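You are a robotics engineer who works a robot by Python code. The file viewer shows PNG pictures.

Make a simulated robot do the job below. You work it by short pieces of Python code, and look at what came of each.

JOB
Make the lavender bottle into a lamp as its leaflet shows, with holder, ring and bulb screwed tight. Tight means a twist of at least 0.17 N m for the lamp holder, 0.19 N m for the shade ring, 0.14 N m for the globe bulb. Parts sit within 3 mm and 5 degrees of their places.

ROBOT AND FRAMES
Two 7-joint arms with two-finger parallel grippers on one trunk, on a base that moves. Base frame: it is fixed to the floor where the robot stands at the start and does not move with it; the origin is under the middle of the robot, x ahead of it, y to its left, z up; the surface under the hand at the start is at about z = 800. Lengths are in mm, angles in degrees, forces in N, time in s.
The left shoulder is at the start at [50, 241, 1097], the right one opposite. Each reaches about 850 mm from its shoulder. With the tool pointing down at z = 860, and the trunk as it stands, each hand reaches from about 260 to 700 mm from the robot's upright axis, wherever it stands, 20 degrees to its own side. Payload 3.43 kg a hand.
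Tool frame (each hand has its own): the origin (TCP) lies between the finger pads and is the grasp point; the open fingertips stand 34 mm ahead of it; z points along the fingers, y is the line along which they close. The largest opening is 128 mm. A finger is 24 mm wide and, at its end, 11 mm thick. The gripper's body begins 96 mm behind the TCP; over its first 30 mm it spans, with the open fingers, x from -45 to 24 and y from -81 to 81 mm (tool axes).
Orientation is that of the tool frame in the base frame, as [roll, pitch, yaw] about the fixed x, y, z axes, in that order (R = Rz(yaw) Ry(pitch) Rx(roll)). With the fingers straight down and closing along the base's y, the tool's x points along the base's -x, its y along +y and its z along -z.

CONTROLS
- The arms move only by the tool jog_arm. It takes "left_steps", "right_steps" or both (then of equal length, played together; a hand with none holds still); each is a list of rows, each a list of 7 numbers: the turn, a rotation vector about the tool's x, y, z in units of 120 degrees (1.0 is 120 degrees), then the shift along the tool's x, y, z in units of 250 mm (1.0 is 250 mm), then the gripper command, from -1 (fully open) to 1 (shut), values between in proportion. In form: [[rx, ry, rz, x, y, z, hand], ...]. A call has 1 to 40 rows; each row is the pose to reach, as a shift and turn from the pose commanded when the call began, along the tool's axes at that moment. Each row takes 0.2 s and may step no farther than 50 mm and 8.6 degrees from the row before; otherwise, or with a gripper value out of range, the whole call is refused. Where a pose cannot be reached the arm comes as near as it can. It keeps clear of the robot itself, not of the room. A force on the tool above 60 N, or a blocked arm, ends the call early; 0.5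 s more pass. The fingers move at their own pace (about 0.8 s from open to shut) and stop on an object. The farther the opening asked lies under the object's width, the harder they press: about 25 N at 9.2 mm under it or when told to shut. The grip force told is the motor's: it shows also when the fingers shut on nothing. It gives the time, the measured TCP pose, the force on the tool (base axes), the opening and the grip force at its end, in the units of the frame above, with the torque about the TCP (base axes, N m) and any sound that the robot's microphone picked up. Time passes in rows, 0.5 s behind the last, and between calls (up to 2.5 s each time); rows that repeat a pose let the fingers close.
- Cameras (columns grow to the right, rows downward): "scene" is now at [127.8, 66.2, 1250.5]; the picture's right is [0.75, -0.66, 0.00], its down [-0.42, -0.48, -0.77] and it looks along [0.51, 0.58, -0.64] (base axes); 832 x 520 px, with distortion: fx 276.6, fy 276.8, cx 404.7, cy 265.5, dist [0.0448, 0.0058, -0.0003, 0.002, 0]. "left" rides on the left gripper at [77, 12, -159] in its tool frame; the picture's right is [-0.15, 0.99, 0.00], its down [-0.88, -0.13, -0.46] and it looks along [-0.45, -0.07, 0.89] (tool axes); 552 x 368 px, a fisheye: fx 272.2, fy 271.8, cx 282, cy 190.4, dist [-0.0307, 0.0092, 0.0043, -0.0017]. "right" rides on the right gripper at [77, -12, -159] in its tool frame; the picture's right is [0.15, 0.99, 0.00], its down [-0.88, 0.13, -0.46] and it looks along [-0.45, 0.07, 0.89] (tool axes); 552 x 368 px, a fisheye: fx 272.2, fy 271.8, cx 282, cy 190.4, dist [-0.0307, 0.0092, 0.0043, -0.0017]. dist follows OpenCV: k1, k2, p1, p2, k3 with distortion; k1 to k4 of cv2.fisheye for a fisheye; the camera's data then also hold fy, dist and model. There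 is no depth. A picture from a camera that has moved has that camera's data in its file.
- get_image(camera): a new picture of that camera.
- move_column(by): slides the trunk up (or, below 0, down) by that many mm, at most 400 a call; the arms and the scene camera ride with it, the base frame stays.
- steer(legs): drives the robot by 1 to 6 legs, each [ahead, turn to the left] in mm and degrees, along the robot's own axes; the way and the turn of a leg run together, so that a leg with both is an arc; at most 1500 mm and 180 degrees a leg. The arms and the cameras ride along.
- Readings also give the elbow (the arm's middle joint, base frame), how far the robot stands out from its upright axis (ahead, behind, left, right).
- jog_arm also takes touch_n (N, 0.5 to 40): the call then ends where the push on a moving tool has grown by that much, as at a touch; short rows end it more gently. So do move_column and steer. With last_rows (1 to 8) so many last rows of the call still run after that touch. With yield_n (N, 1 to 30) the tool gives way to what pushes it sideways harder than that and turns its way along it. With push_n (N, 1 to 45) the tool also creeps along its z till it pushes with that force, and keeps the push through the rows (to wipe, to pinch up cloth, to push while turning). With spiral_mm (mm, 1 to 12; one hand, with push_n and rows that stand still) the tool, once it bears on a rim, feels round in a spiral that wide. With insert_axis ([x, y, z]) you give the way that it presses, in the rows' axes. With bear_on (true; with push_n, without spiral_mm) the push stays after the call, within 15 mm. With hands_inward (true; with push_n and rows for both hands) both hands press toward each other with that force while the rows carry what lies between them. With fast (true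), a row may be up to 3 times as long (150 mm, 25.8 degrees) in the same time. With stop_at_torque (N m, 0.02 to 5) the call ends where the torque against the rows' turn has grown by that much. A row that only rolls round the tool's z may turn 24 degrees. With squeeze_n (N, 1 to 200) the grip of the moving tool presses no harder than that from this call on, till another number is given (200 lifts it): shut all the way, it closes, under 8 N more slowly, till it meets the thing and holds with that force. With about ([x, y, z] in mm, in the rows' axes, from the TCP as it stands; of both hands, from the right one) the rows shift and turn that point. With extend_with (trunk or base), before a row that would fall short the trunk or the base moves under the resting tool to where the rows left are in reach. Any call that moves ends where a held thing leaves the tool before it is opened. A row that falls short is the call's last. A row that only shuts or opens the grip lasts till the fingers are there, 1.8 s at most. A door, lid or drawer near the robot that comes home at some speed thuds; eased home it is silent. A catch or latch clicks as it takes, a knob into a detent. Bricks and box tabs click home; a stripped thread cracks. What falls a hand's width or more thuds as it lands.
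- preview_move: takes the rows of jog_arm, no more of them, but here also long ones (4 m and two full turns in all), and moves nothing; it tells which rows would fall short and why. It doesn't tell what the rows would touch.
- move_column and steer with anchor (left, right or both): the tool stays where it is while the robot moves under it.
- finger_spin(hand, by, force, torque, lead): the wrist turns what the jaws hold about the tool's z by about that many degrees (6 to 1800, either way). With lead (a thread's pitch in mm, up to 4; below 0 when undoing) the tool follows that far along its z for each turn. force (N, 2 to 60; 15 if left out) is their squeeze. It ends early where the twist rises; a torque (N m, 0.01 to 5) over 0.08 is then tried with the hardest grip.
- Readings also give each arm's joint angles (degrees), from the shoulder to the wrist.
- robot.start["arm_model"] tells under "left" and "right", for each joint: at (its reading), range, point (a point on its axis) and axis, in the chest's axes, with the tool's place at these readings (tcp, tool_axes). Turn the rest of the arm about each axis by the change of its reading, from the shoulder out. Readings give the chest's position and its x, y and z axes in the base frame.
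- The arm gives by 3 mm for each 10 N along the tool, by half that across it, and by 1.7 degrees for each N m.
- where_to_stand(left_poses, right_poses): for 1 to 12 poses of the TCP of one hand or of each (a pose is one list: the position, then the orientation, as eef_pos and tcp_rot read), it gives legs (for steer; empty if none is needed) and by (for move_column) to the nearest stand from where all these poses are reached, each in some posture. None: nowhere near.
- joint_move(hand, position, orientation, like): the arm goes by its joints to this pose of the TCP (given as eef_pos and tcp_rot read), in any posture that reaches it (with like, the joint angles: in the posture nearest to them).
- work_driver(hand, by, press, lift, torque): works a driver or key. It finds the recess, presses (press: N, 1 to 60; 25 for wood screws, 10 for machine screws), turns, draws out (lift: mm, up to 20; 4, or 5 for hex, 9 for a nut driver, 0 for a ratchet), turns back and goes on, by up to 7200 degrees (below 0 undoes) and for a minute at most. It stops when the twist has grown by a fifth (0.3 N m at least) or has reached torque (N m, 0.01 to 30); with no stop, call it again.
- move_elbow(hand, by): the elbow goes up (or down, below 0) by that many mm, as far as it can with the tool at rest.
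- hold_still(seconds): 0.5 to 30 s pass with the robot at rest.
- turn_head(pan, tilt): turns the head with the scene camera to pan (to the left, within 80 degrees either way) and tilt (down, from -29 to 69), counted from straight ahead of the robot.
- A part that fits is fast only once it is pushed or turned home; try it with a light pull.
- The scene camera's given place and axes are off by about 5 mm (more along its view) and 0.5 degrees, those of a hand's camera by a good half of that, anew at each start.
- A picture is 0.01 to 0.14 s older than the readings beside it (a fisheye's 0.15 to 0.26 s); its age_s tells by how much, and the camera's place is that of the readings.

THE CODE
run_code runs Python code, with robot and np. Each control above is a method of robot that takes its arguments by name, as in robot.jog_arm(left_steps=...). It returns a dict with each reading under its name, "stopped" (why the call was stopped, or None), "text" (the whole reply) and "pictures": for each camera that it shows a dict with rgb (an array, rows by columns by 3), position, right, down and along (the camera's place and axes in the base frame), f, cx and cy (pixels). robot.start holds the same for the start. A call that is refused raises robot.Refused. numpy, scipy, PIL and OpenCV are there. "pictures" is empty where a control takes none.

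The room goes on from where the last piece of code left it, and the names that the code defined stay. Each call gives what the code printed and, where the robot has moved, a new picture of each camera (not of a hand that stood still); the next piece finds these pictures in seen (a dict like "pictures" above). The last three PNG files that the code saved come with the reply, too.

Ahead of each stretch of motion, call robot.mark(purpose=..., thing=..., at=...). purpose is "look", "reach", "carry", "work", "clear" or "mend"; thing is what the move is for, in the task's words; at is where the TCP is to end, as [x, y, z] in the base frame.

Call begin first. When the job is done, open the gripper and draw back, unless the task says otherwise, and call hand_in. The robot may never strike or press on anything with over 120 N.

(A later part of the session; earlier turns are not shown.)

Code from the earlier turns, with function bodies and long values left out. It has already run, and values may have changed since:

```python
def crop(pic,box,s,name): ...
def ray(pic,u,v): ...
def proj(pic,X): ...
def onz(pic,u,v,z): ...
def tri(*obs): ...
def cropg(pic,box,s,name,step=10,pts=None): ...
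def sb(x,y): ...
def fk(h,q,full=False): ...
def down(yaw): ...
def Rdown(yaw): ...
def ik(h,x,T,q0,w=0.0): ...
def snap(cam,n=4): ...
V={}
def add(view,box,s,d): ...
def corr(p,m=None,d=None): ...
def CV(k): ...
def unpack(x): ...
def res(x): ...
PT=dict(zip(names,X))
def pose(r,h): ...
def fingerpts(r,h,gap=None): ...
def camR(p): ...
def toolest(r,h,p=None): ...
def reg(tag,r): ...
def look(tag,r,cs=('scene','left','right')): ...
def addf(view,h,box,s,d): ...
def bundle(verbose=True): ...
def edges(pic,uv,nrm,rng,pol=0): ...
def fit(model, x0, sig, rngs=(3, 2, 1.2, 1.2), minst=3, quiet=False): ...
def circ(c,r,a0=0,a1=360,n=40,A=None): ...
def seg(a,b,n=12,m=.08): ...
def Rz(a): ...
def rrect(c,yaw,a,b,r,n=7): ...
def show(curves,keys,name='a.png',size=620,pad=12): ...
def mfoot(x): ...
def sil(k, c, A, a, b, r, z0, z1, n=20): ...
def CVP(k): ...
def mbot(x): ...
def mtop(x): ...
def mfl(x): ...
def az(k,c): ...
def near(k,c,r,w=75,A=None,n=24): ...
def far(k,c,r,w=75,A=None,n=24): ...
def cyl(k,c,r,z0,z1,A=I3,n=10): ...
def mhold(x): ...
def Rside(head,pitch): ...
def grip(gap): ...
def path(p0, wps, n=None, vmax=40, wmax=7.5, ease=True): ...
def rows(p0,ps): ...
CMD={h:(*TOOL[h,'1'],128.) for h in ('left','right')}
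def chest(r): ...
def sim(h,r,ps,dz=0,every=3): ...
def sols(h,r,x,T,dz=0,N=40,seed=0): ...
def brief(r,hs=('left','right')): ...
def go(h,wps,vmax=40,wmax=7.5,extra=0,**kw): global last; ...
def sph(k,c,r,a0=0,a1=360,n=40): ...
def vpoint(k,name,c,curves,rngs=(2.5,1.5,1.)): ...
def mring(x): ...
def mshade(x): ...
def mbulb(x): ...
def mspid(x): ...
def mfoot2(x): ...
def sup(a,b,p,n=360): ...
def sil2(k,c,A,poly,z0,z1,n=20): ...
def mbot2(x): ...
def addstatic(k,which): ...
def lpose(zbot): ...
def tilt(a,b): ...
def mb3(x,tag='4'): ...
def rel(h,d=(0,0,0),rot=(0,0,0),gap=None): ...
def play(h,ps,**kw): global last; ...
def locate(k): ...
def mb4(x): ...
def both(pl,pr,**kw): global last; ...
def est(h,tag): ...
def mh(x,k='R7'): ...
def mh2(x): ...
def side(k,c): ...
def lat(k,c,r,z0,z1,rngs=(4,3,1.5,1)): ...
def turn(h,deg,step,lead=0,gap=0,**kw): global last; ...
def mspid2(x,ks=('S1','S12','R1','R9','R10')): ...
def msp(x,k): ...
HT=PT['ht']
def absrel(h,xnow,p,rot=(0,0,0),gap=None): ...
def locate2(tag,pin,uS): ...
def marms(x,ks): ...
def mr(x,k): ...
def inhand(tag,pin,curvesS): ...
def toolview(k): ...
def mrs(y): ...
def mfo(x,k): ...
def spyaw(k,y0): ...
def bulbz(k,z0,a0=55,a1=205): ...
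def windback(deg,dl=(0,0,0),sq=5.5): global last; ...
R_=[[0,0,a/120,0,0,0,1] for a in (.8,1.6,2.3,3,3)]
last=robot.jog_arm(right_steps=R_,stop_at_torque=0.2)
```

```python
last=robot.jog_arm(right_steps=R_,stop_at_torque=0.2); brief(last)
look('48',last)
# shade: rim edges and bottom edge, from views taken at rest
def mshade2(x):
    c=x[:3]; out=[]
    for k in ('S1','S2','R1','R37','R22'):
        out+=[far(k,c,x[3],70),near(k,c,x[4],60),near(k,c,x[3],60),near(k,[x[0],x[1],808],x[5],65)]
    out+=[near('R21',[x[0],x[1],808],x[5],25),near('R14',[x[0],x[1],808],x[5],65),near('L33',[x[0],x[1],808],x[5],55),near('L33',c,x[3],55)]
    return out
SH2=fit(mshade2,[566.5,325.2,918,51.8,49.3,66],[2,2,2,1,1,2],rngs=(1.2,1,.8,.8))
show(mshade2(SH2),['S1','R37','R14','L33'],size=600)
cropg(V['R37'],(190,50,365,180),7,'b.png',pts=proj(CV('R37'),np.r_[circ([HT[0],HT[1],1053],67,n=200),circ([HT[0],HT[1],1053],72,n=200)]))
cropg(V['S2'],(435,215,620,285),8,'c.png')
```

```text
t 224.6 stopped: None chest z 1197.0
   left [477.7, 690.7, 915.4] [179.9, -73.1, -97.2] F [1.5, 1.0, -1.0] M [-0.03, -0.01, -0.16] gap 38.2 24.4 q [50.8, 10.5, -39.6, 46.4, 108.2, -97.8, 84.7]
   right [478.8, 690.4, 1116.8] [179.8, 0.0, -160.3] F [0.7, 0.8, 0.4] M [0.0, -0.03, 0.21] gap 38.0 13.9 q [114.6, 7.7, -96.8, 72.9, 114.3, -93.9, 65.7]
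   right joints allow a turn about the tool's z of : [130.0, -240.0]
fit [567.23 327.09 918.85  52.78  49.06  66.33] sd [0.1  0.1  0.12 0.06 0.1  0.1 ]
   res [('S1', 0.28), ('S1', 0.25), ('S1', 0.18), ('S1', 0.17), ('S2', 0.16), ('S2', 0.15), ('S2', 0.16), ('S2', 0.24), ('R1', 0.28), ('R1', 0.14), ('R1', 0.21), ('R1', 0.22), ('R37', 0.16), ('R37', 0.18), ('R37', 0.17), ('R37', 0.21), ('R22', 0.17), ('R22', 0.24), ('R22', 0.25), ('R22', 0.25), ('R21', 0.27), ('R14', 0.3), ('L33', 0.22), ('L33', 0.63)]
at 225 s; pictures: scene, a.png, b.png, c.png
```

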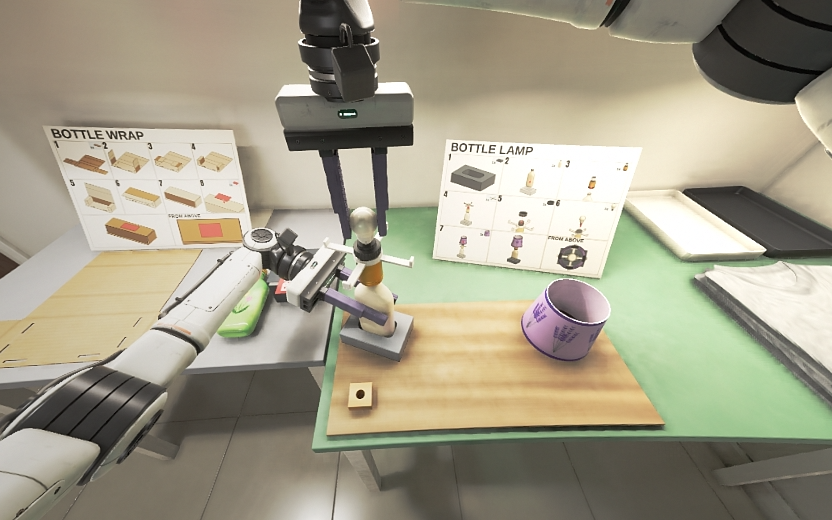

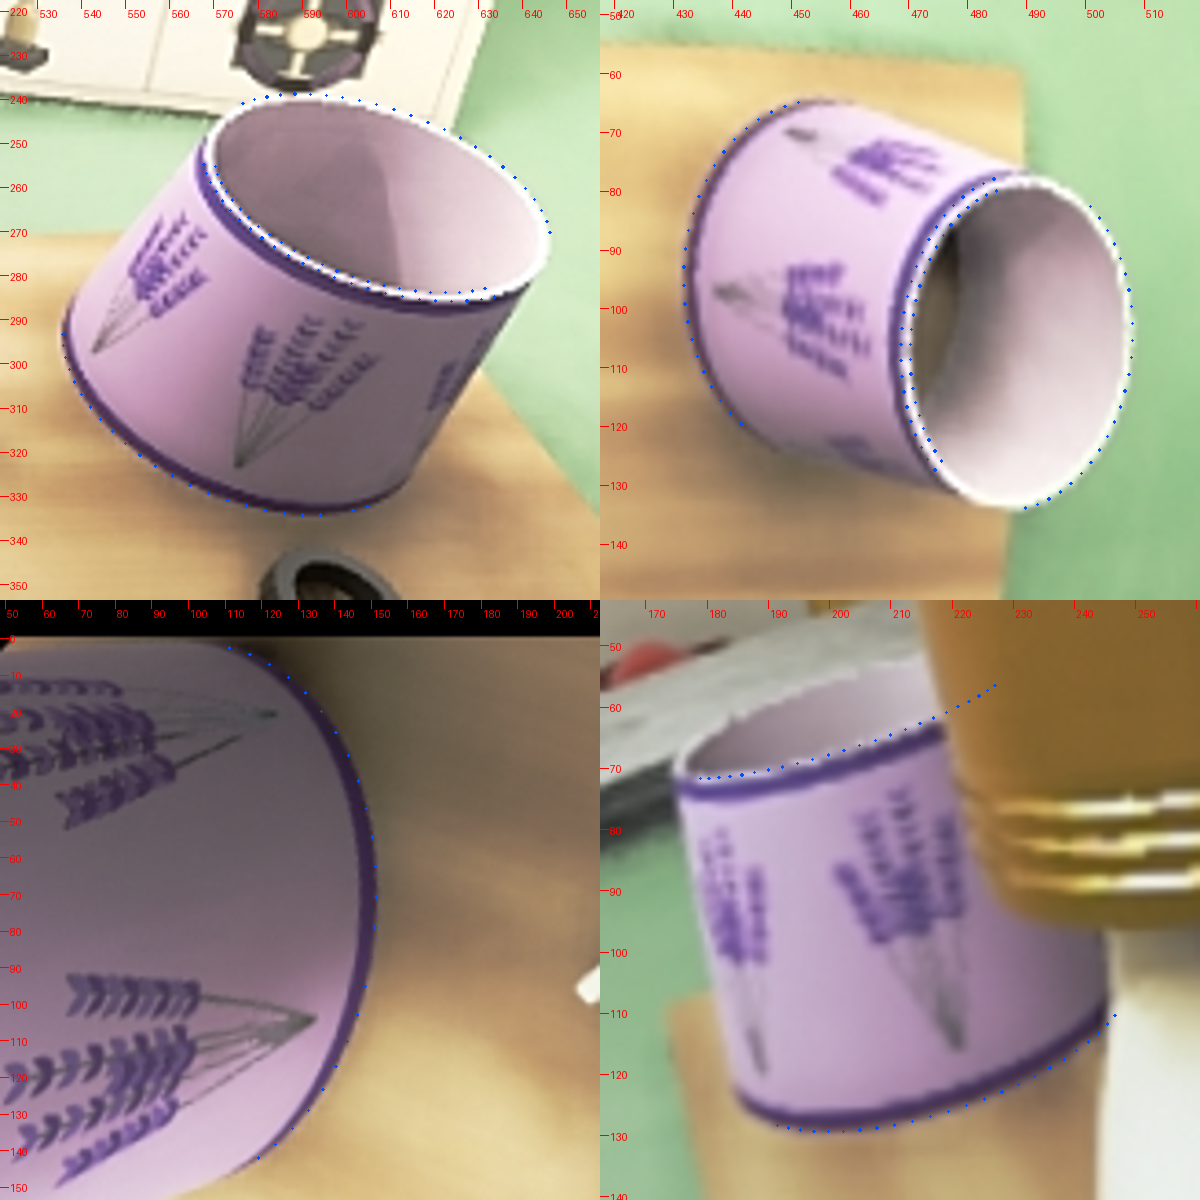

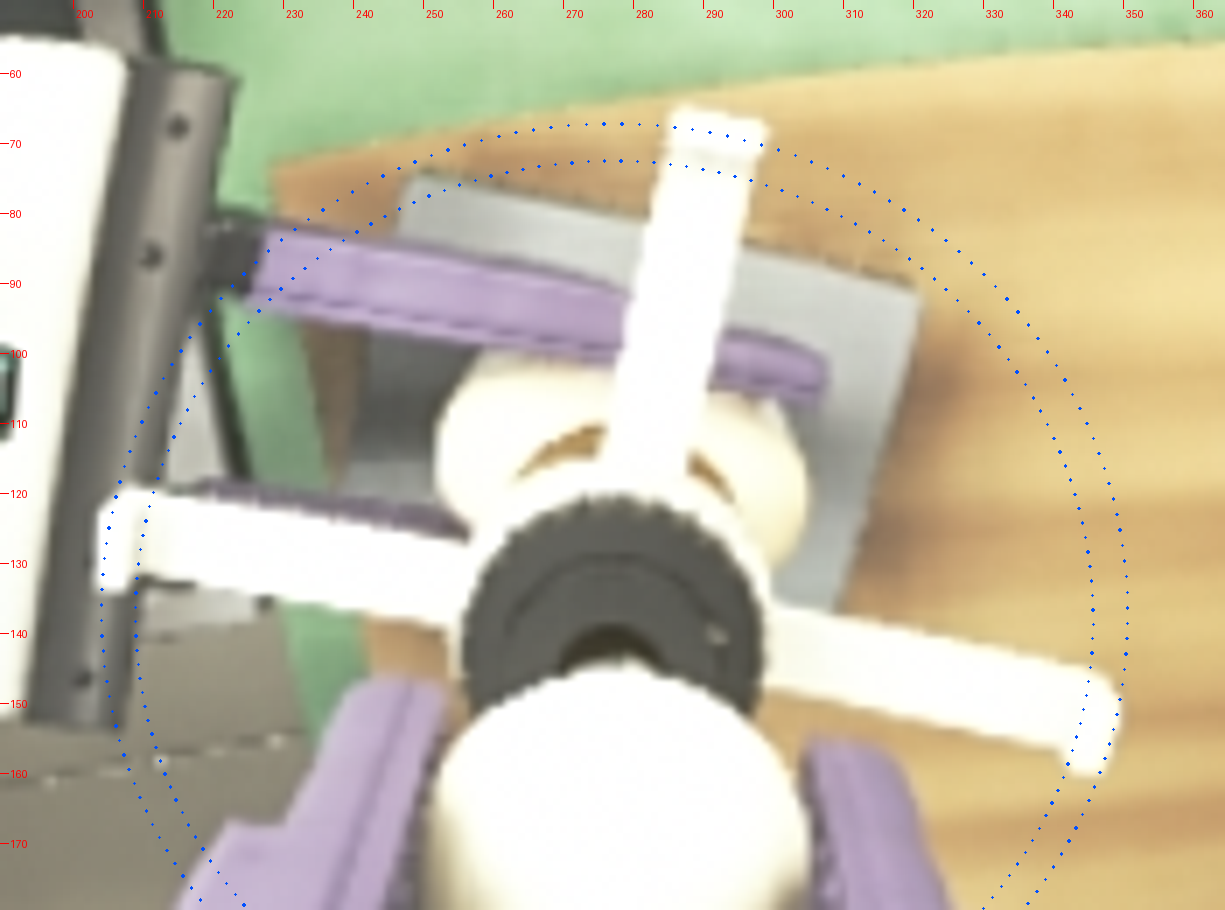

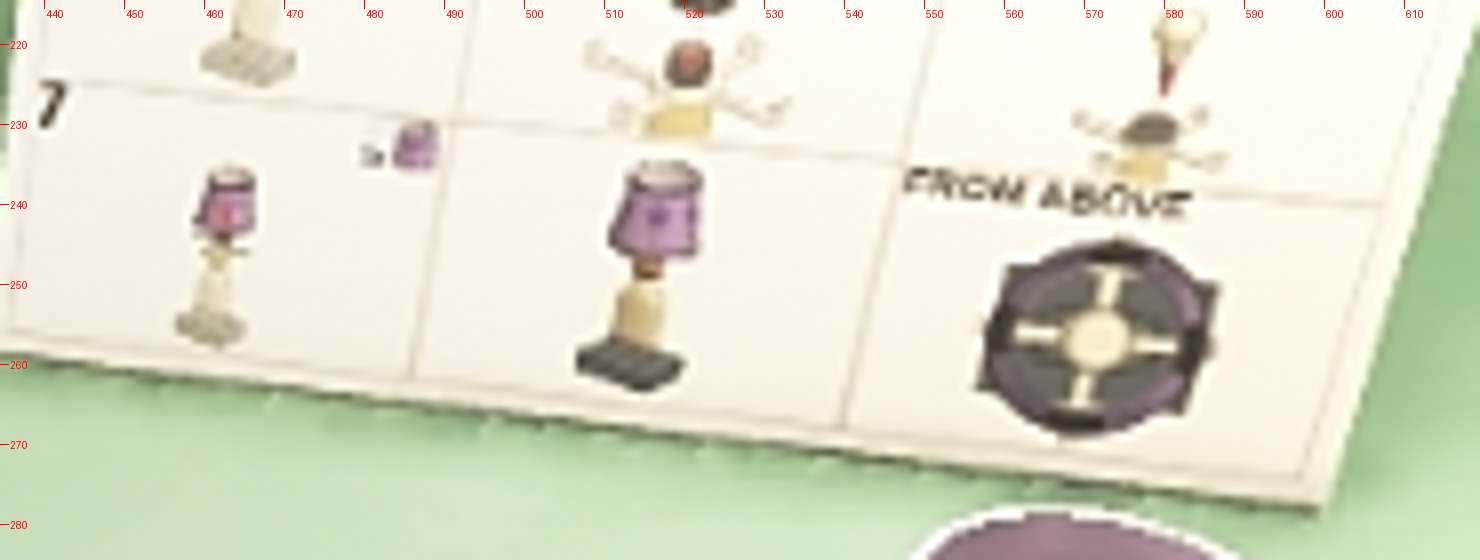

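```python
x,T=est('right','48'); yw=np.degrees(np.arctan2(-T[1,0],-T[0,0])); print(x,yw,T[:,2]*57.3)
CMD['right']=(x,Rz(-.4)@T,0)
GSH=np.array([SH2[0],SH2[1],920.])
wps=[(x+[0,-6,48],Rdown(21),70),(np.array([505,570,1150.]),Rdown(28),110),(GSH+[-6,22,115],Rdown(41),128),(GSH+[0,0,48],Rdown(43),128)]
ps=[rel('right',gap=60)]+path((x,CMD['right'][1],60),wps,vmax=40); ps+=[ps[-1]]*2
more=[(GSH,Rdown(43),128),(np.array([540,470,1235.]),Rdown(30),0),(np.array([478,690,1250.]),Rdown(21),0),(np.array([478,690,1153.]),Rdown(21),0)]
pv=robot.preview_move(right_steps=rows(CMD['right'],ps+more))['text']; print(pv)
if 'short' not in pv:
    robot.mark(purpose='reach',thing='shade',at=list(GSH))
    play('right',ps); look('49',last)
    x,T=est('right','49'); tk=toolview('R49'); si=T.T@(SH2[:3]-x); print(x,si,T[:,2]*57.3)
    f=lambda y:[(tk,circ(y[:3],y[3],-60,60)),(tk,circ(y[:3],y[4],-70,70)),(tk,circ(y[:3],y[3],130,230))]
    s49=fit(f,[*si,52.6,49.3],[3,3,.01,.7,.7],rngs=(2.5,2,1,1)); show(f(s49),[tk],size=800)
    print('spider',spyaw('S49',85),'bulb',bulbz('S49',1103,-20,200))
```

```text
[ 477.8   690.56 1116.51] 19.799173019297672 [ -0.08   0.19 -57.3 ]
every row is in reach
t 228.6 stopped: None chest z 1197.4
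   right [567.3, 325.7, 969.2] [-179.7, 0.1, -137.4] F [-0.3, -0.4, 0.2] M [0.03, -0.07, 0.0] gap 127.8 0.0 q [105.0, 69.8, -106.4, 105.4, 94.1, -86.4, 13.0]
   left_mean force : [-0.07, -0.18, 0.35]
   right_mean force : [0.65, -0.35, -0.13]
   right joints allow a turn about the tool's z of : [160.0, -180.0]
[566.1  326.04 969.44] [-1.46  0.24 50.59] [  0.25  -0.13 -57.3 ]
fit [-0.25 -1.36 50.59 51.93 49.35] sd [0.05 0.05 0.01 0.05 0.06]
   res [('TR49', 0.17), ('TR49', 0.17), ('TR49', 0.26)]
spider 85.17635132091476 bulb [1102.74   -0.3 ]
at 229 s; pictures: scene, right, a.png
```

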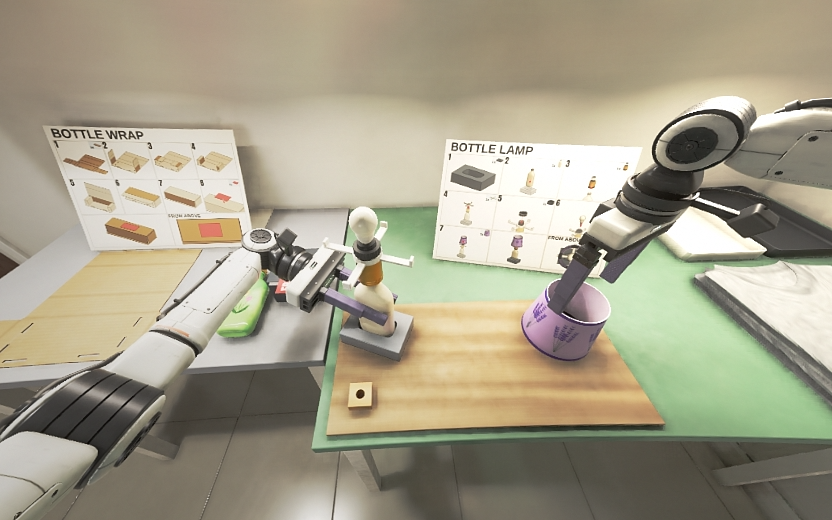

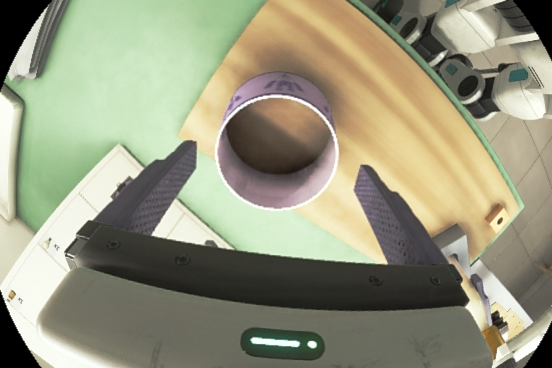

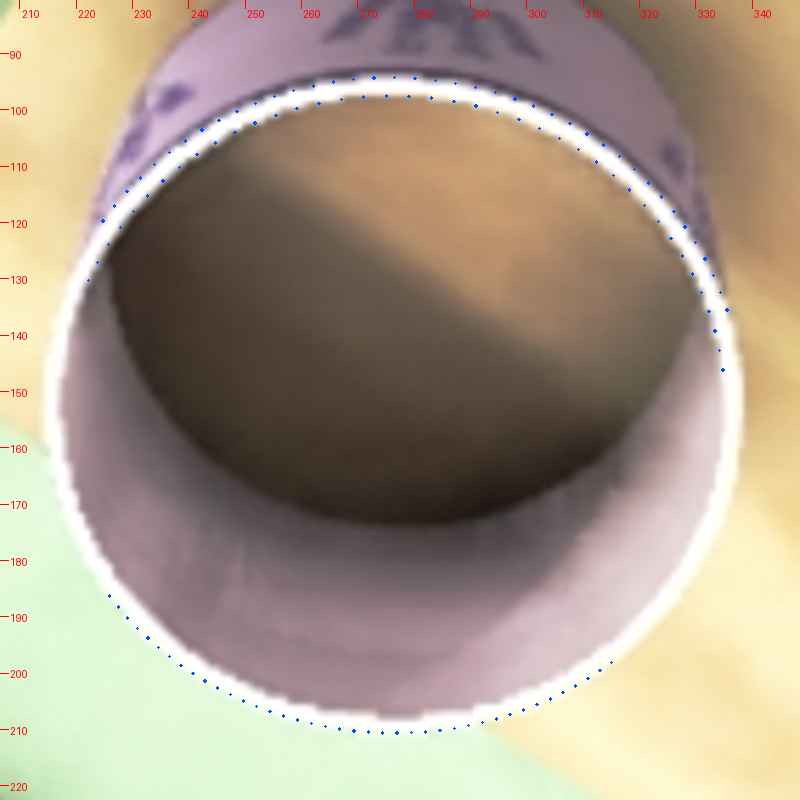

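```python
d=T@[-.2,-1.0,48]
play('right',[rel('right',d*f,gap=128) for f in (.3,.75,1)]+[rel('right',d,gap=0)],squeeze_n=11)
look('50',last,('right','scene')); x,T=est('right','50')
def shade_in(k,x0,sig):
    tk=toolview(k)
    def f(y):
        A=tilt(y[3],y[4]); b=y[:3]+A[:,2]*110.3
        return [(tk,circ(y[:3],51.9,-70,70,A=A)),(tk,circ(y[:3],49.35,-75,75,A=A)),(tk,circ(y[:3],49.35,120,240,A=A)),(tk,circ(b,y[5],-45,45,A=A)),(tk,circ(b,y[6],110,250,A=A))]
    y=fit(f,x0,sig,rngs=(3,2,1.2,1)); return y,f(y),tk
s50,cs,tk=shade_in('R50',[0,0,x[2]-918.6,0,0,66,63.5],[2,2,1,.1,.1,1,1]); show(cs,[tk],size=750); print(x,T[:,2]*57.3)
```

```text
t 231.5 stopped: None chest z 1197.4
   right [567.3, 326.2, 922.1] [-179.7, 0.1, -137.4] F [0.2, -0.3, 0.3] M [0.01, -0.01, 0.01] gap 108.4 7.6 q [98.9, 69.3, -108.0, 104.8, 90.4, -79.8, 13.2]
   right joints allow a turn about the tool's z of : [160.0, -180.0]
fit [-0.69  0.71  4.88  0.18 -1.3  67.65 62.07] sd [0.07 0.08 0.21 0.06 0.16 0.32 0.25]
   res [('TR50', 0.51), ('TR50', 0.52), ('TR50', 0.39), ('TR50', 0.47), ('TR50', 0.2)]
[566.63 326.46 921.57] [  0.25  -0.07 -57.3 ]
at 231 s; pictures: scene, right, a.png
```

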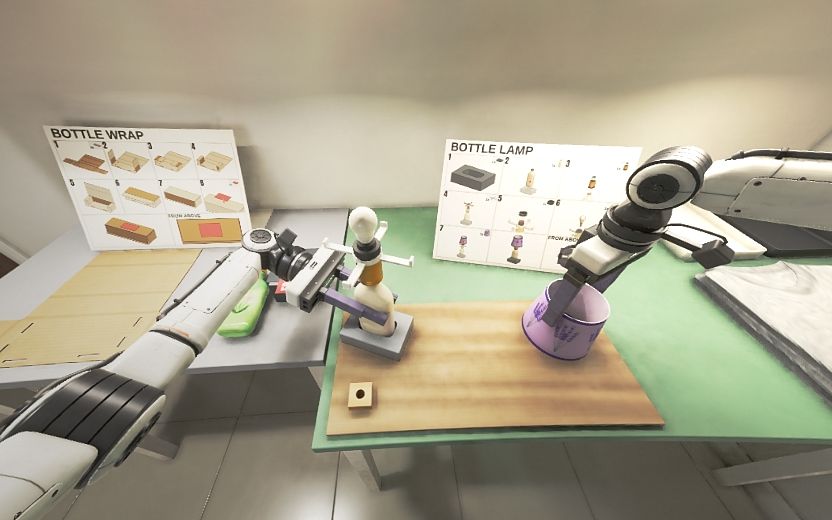

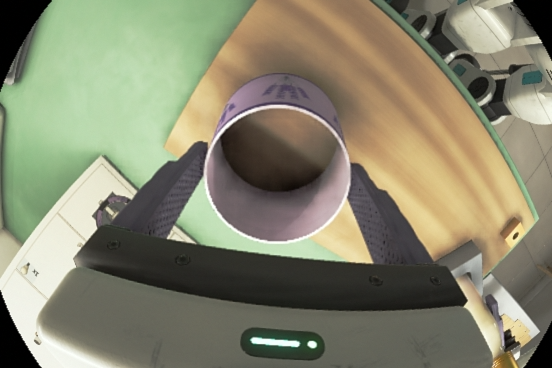

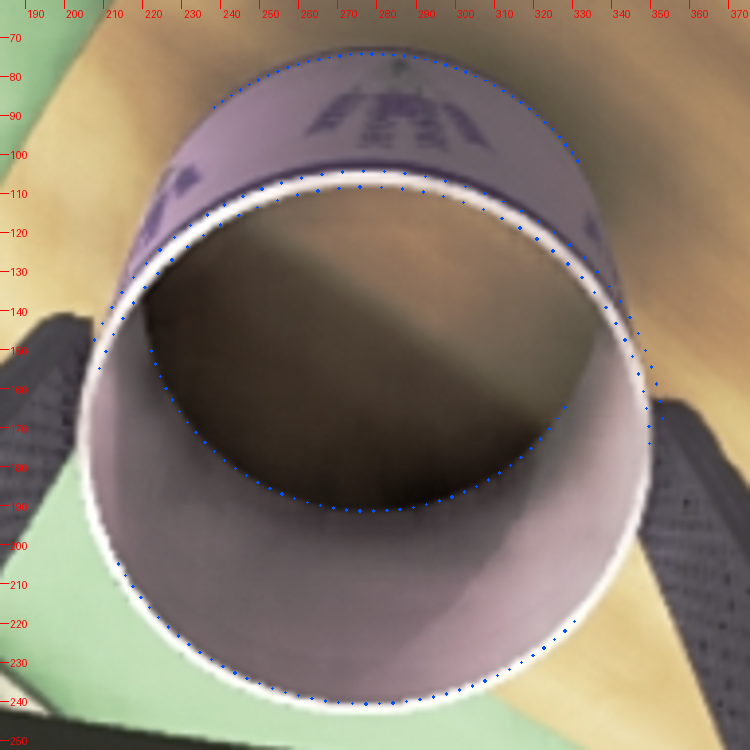

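```python
CMD['right']=(x,T,0); TH=Rz(-22)@T
hov=np.array([HT[0],HT[1],1174.])
wps=[(x+[-3,10,130],Rz(-4)@T,0),(np.array([530,470,1225.]),Rz(-14)@T,0),(np.array([500,595,1257.]),Rz(-20)@T,0),(np.array([HT[0]+1,HT[1]-6,1253.]),TH,0),(hov,TH,0)]
ps=path(CMD['right'],wps,vmax=28); ps+=[ps[-1]]*2
pv=robot.preview_move(right_steps=rows(CMD['right'],ps))['text']; print(len(ps),pv)
if 'short' not in pv:
    robot.mark(purpose='carry',thing='shade',at=list(hov-[0,0,18]))
    play('right',ps); look('51',last); x,T=est('right','51'); print(x,T[:,2]*57.3)
    s51,cs,tk=shade_in('R51',[-.3,-.3,4.5,0,0,66.5,63],[2,2,1,1,1,.2,.2]); show(cs,[tk],size=850,pad=22)
    cropg(V['S51'],(295,130,435,300),6,'b.png')
```

```text
27 every row is in reach
t 237.0 stopped: None chest z 1196.6
   right [479.3, 689.2, 1174.6] [-179.9, -0.1, -159.5] F [0.0, -0.7, -0.5] M [0.0, 0.01, -0.01] gap 102.7 9.4 q [123.8, 4.7, -102.5, 65.4, 124.4, -96.2, 59.0]
   left_mean force : [0.06, -0.58, -0.36]
   right_mean force : [0.03, 0.1, -1.36]
   right joints allow a turn about the tool's z of : [130.0, -230.0]
[ 479.21  689.13 1174.39] [ -0.08  -0.03 -57.3 ]
fit [-1.38 -0.26  7.02 -0.14 -3.06 71.62 58.74] sd [0.07 0.09 0.23 0.07 0.18 0.37 0.29]
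   res [('TR51', 0.49), ('TR51', 0.51), ('TR51', 0.48), ('TR51', 0.49), ('TR51', 0.3)]
at 237 s; pictures: scene, right, a.png, b.png
```

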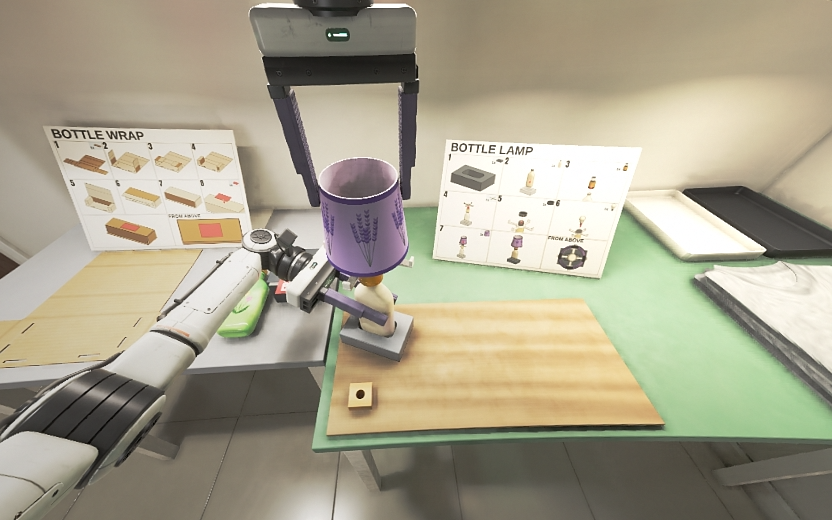

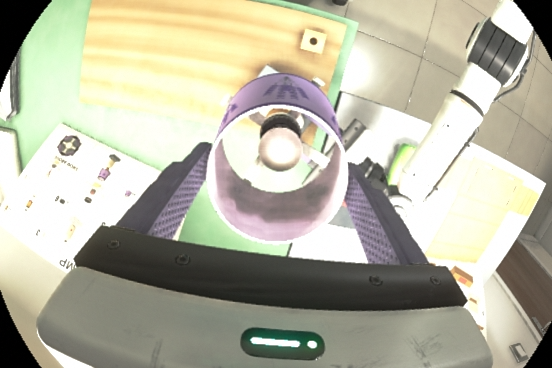

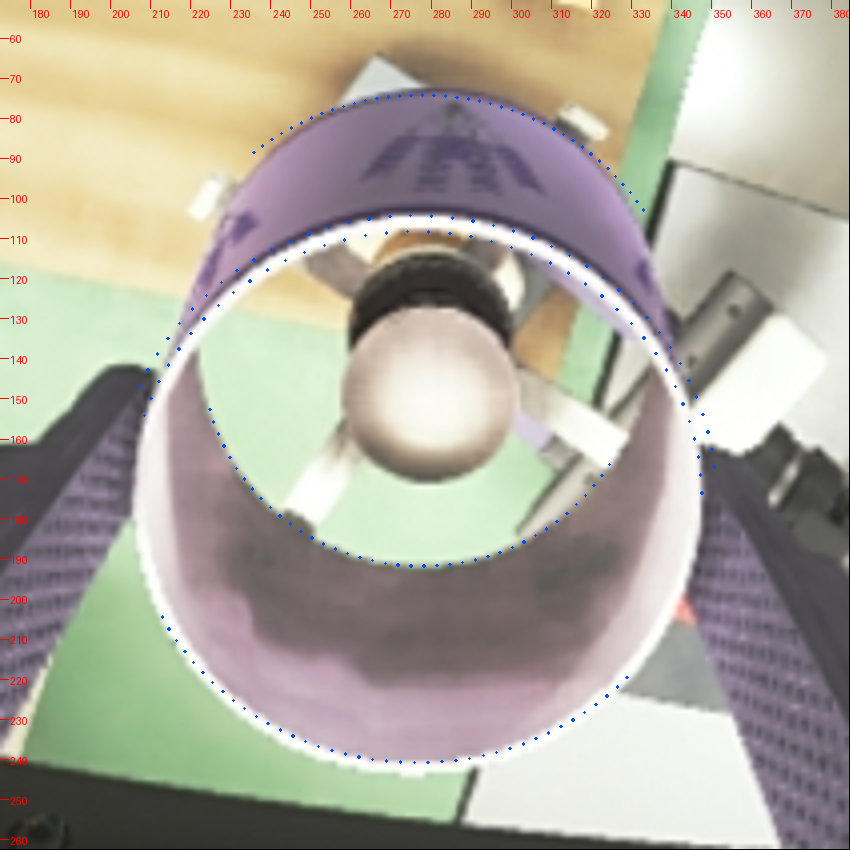

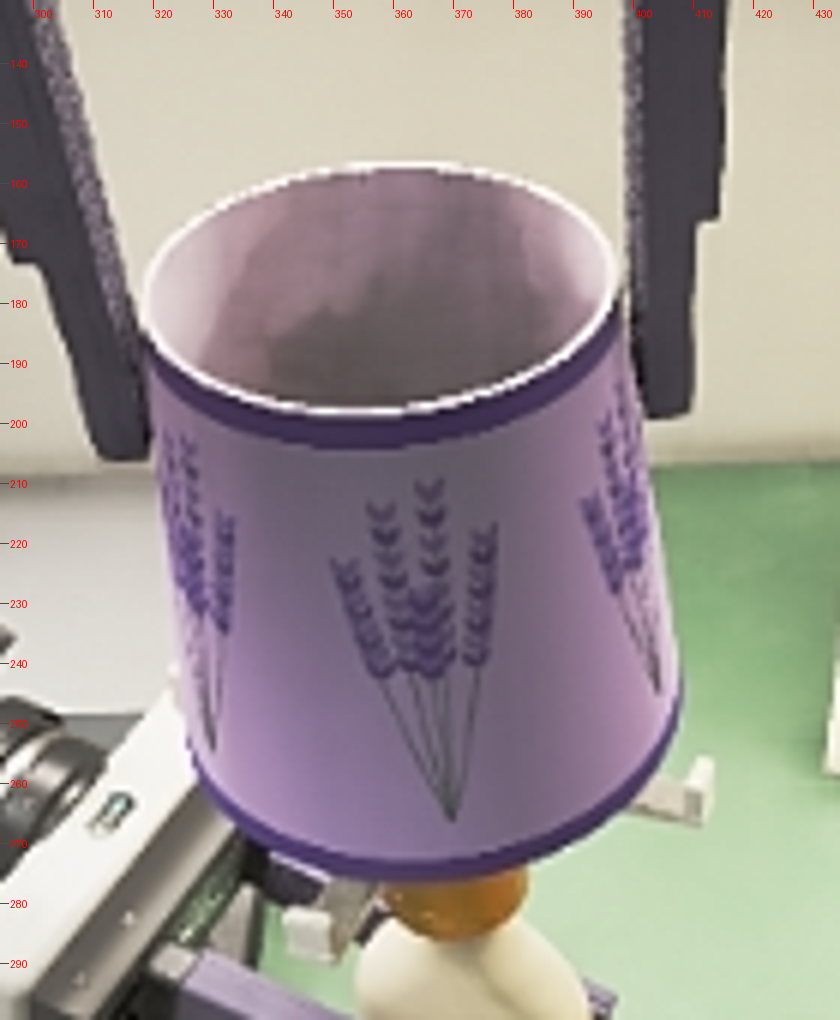

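```python
BC=np.array([HT[0],HT[1],1102.8]); PT['bulb2']=BC
print(vpoint('R51','bulb2',BC,[sph('R51',BC,20.0)[1]]), vpoint('R51','ht',HT,[near('R51',[HT[0],HT[1],1047.2],20.7,60)[1]]))
locate('R51'); x,T=est('right','51'); print(x)
def ell(c,a,b,a0,a1,A,n=40):
    t=np.radians(np.linspace(a0,a1,n)); return np.array(c)+np.stack([a*np.cos(t),b*np.sin(t),0*t],1)@A.T
def msh(y):
    A=tilt(y[3],y[4])@Rz(200.5); b=y[:3]; t=b+A[:,2]*110.3
    return [('S51',ell(b,y[5],y[6],-85,85,A)),('R51',ell(b,y[5],y[6],-40,40,A),-1*SG),('R51',ell(b,y[5]-2.7,y[6]-2.7,110,250,A)),
            ('S51',ell(t,y[7],y[8],-70,70,A)),('S51',ell(t,y[7]-2.6,y[8]-2.6,120,240,A)),('R51',ell(t,y[7],y[8],-65,65,A)),('R51',ell(t,y[7]-2.6,y[8]-2.6,150,210,A))]
SG=0
sh=fit(msh,[x[0],x[1],x[2]-114.3,0,0,66.3,65,52,50],[2,2,1,1,1,.4,2,.4,2],rngs=(2,1.5,1,1))
# lugs: outer faces seen in the right camera (R37 before, R51 now)
def mlug(y):
    out=[]
    for k,arms in (('R37',(0,2,3)),('R51',(1,2)),('R48',(1,2))):
        for i in arms:
            A=Rz((85.2 if k!='R48' else 84.2)+90*i); c=np.array([y[0],y[1],y[2]]); out+=[(k,seg(c+A@[y[3],-5,0],c+A@[y[3],5,0],8))]
    return out
print(vpoint('R48','bulb2',BC,[sph('R48',BC,20.0,45,135)[1],sph('R48',BC,20.0,225,315)[1]])); locate('R48')
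lg=fit(mlug,[HT[0],HT[1],1051,72],[1,1,3,2],rngs=(2,1.2,1))
print('D',HT-sh[:3])
show(msh(sh)+[c for c in mlug(lg) if c[0]=='R51'],['S51','R51'],size=850)
```

```text
[-0.   0.2] [-0.6 -0.6]
R51 [-0.    0.19 -0.01  0.02 -0.    0.  ]
[ 479.21  689.38 1174.4 ]
fit [ 480.76  690.01 1059.79    0.22   -0.35   66.98   62.3    52.28   48.1 ] sd [0.07 0.09 0.11 0.06 0.05 0.08 0.13 0.07 0.1 ]
   res [('S51', 0.24), ('R51', 0.55), ('R51', 0.29), ('S51', 0.19), ('S51', 0.52), ('R51', 0.18), ('R51', 0.26)]
[ 0.1 -0.4]
R48 [ 0.15  0.05  0.1   0.   -0.01 -0.  ]
fit [ 478.45  691.07 1053.89   72.61] sd [0.27 0.11 1.14 0.26]
   res [('R37', 0.18), ('R37', 0.23), ('R37', 2.36), ('R51', 0.24), ('R51', 0.18), ('R48', 0.14), ('R48', 0.1)]
D [-2.41  0.65  7.32]
at 237 s; pictures: a.png
```

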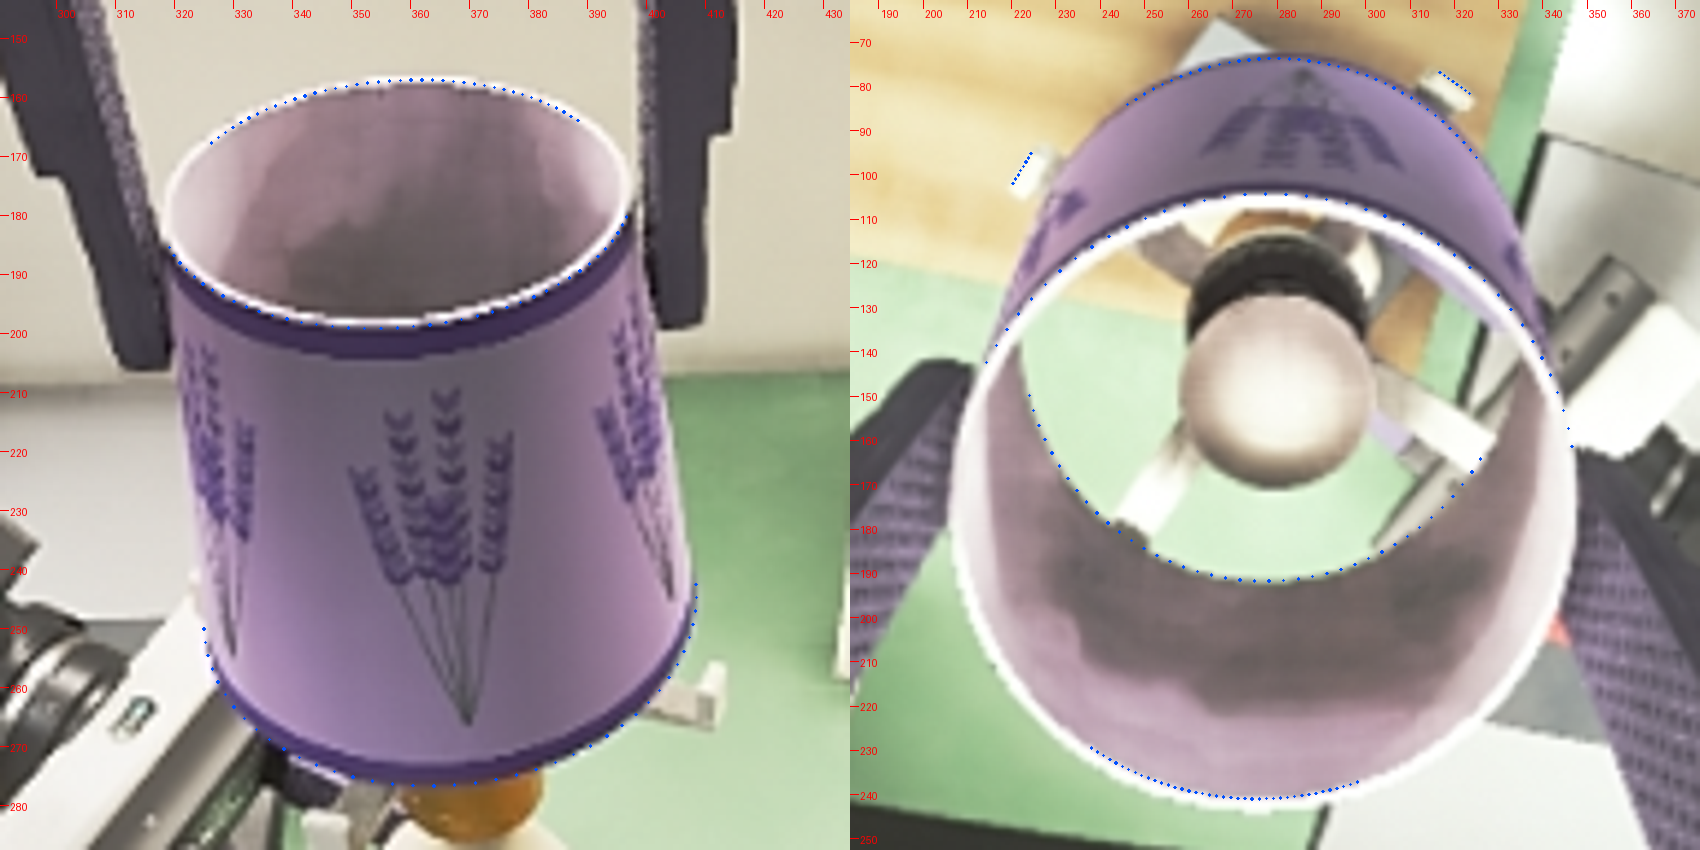

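```python
play('right',[rel('right',(-1.5,.9,dz)) for dz in (-2,-4,-6,-8,-10.5,-13,-15,-16.5,-17.5,-18.5,-19.5,-20.5)],touch_n=3)
look('52',last); x,T=est('right','52'); print(x)
def msh2(y,k):
    A=tilt(y[3],y[4])@Rz(200.5); b=y[:3]; t=b+A[:,2]*110.3
    return [(k,ell(b,y[5],y[6],-85,85,A)),(k,ell(t,y[7],y[8],-70,70,A)),(k,ell(t,y[7]-2.6,y[8]-2.6,120,240,A))]
s52=fit(lambda y:msh2(y,'S52'),[HT[0],HT[1],x[2]-114.5,0,0,*sh[5:]],[1,1,2,1,1,.1,1,.1,1],rngs=(2,1.5,1,1))
cropg(V['S52'],(295,140,435,310),6,'b.png'); cropg(V['R52'],(190,55,370,255),5,'a.png')
```

```text
t 239.7 stopped: None chest z 1196.6
   right [478.2, 691.3, 1153.3] [-179.9, -0.2, -159.5] F [-0.1, -0.9, -0.8] M [0.02, -0.01, 0.0] gap 102.7 9.1 q [122.2, 5.4, -102.9, 68.0, 123.2, -94.0, 60.3]
   right joints allow a turn about the tool's z of : [130.0, -240.0]
[ 478.08  691.56 1152.99]
fit [ 479.44  691.57 1039.69    0.13    0.21   66.96   61.63   52.28   48.06] sd [0.41 0.22 0.28 0.1  0.11 0.1  0.25 0.1  0.21]
   res [('S52', 0.34), ('S52', 0.16), ('S52', 0.21)]
at 240 s; pictures: scene, right, b.png, a.png
```

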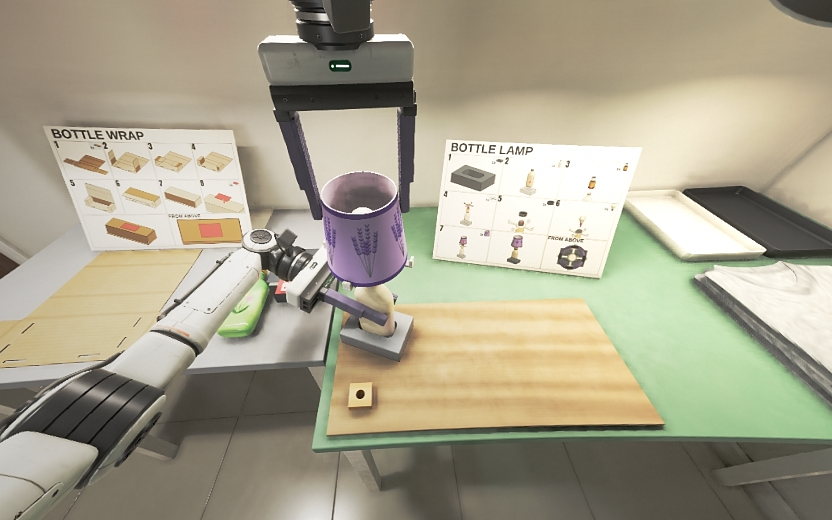

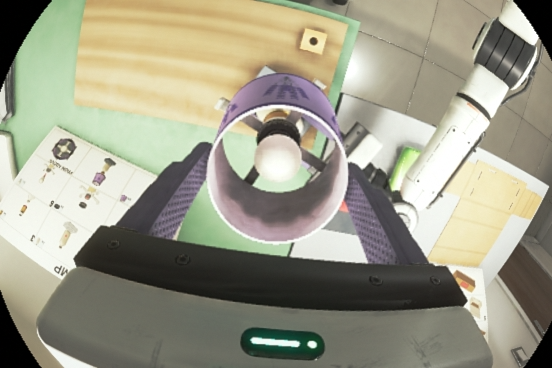

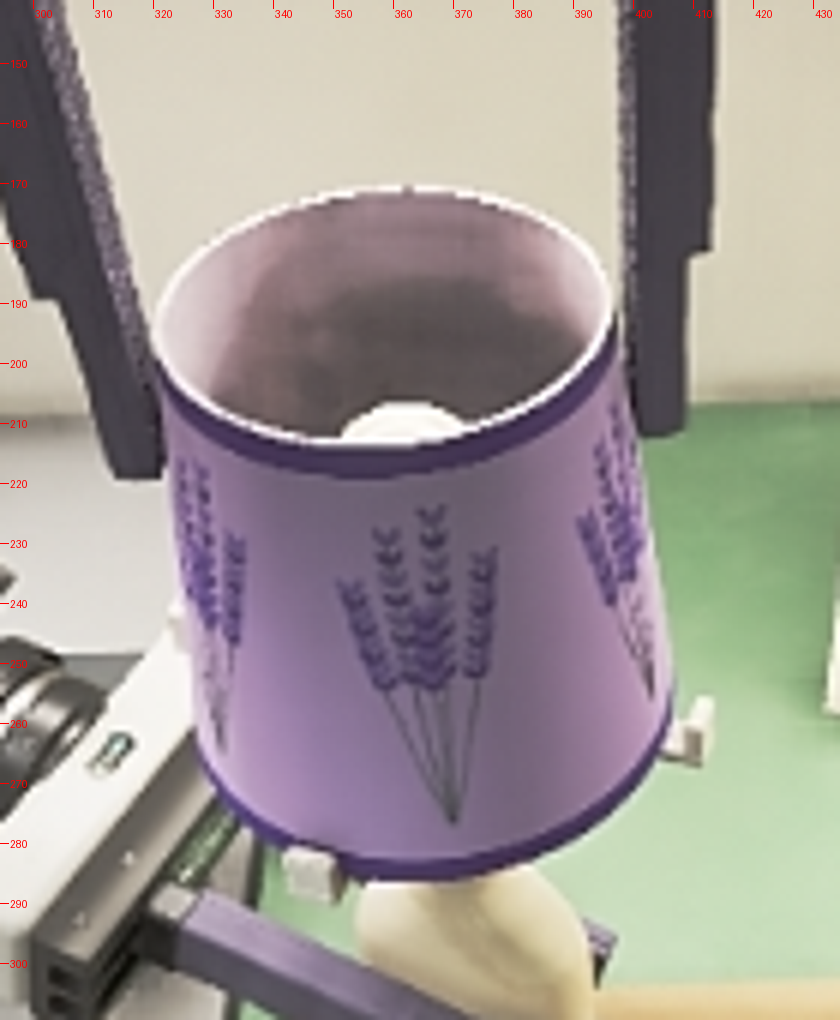

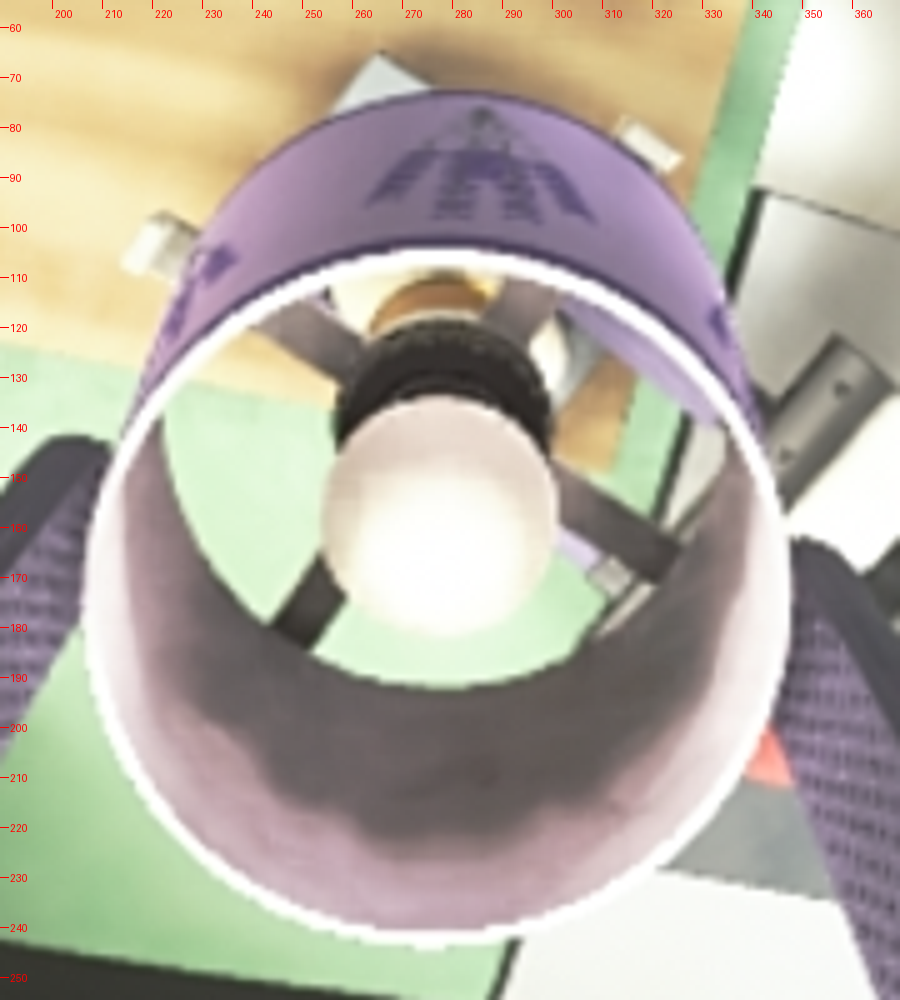

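```python
robot.mark(purpose='clear',thing='shade',at=[440,480,1210])
play('right',[rel('right',(0,0,-.5),gap=128)])
look('53',last,('scene','right'))
print(vpoint('R53','bulb2',BC,[sph('R53',BC,20.0)[1]]), vpoint('R53','ht',HT,[near('R53',[HT[0],HT[1],1047.2],20.7,60)[1]])); locate('R53')
def msh3(y):
    A=tilt(y[3],y[4])@Rz(200.5); b=y[:3]; t=b+A[:,2]*110.3
    return msh2(y,'S53')+[('R53',ell(b,y[5]-2.7,y[6]-2.7,110,250,A)),('R53',ell(t,y[7],y[8],-65,65,A)),('R53',ell(t,y[7]-2.6,y[8]-2.6,150,210,A))]
s53=fit(msh3,[HT[0],HT[1],1040,0,0,66.5,65.5,52.2,51.5],[2,2,2,1,1,.4,2,.4,2],rngs=(2.5,1.5,1,1)); print(s53[:3]-HT)
show(msh3(s53),['S53','R53'],size=850,pad=25)
```

```text
t 240.5 stopped: None chest z 1196.6
   right [478.8, 690.0, 1153.7] [-179.9, -0.1, -159.5] F [0.2, 0.0, 0.2] M [-0.02, -0.02, 0.02] gap 128.3 0.1 q [122.2, 5.4, -102.9, 68.2, 123.1, -93.9, 60.4]
   right joints allow a turn about the tool's z of : [130.0, -240.0]
[-0.3  0.5] [-0.4 -0.8]
R53 [-0.07  0.2  -0.07  0.02 -0.    0.  ]
fit [ 478.73  690.87 1039.65    0.14   -0.61   66.89   65.86   51.82   50.68] sd [0.1  0.1  0.1  0.06 0.06 0.13 0.15 0.08 0.11]
   res [('S53', 0.29), ('S53', 0.15), ('S53', 0.31), ('R53', 0.22), ('R53', 0.17), ('R53', 0.27)]
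[  0.39   0.21 -27.46]
at 241 s; pictures: scene, right, a.png
```

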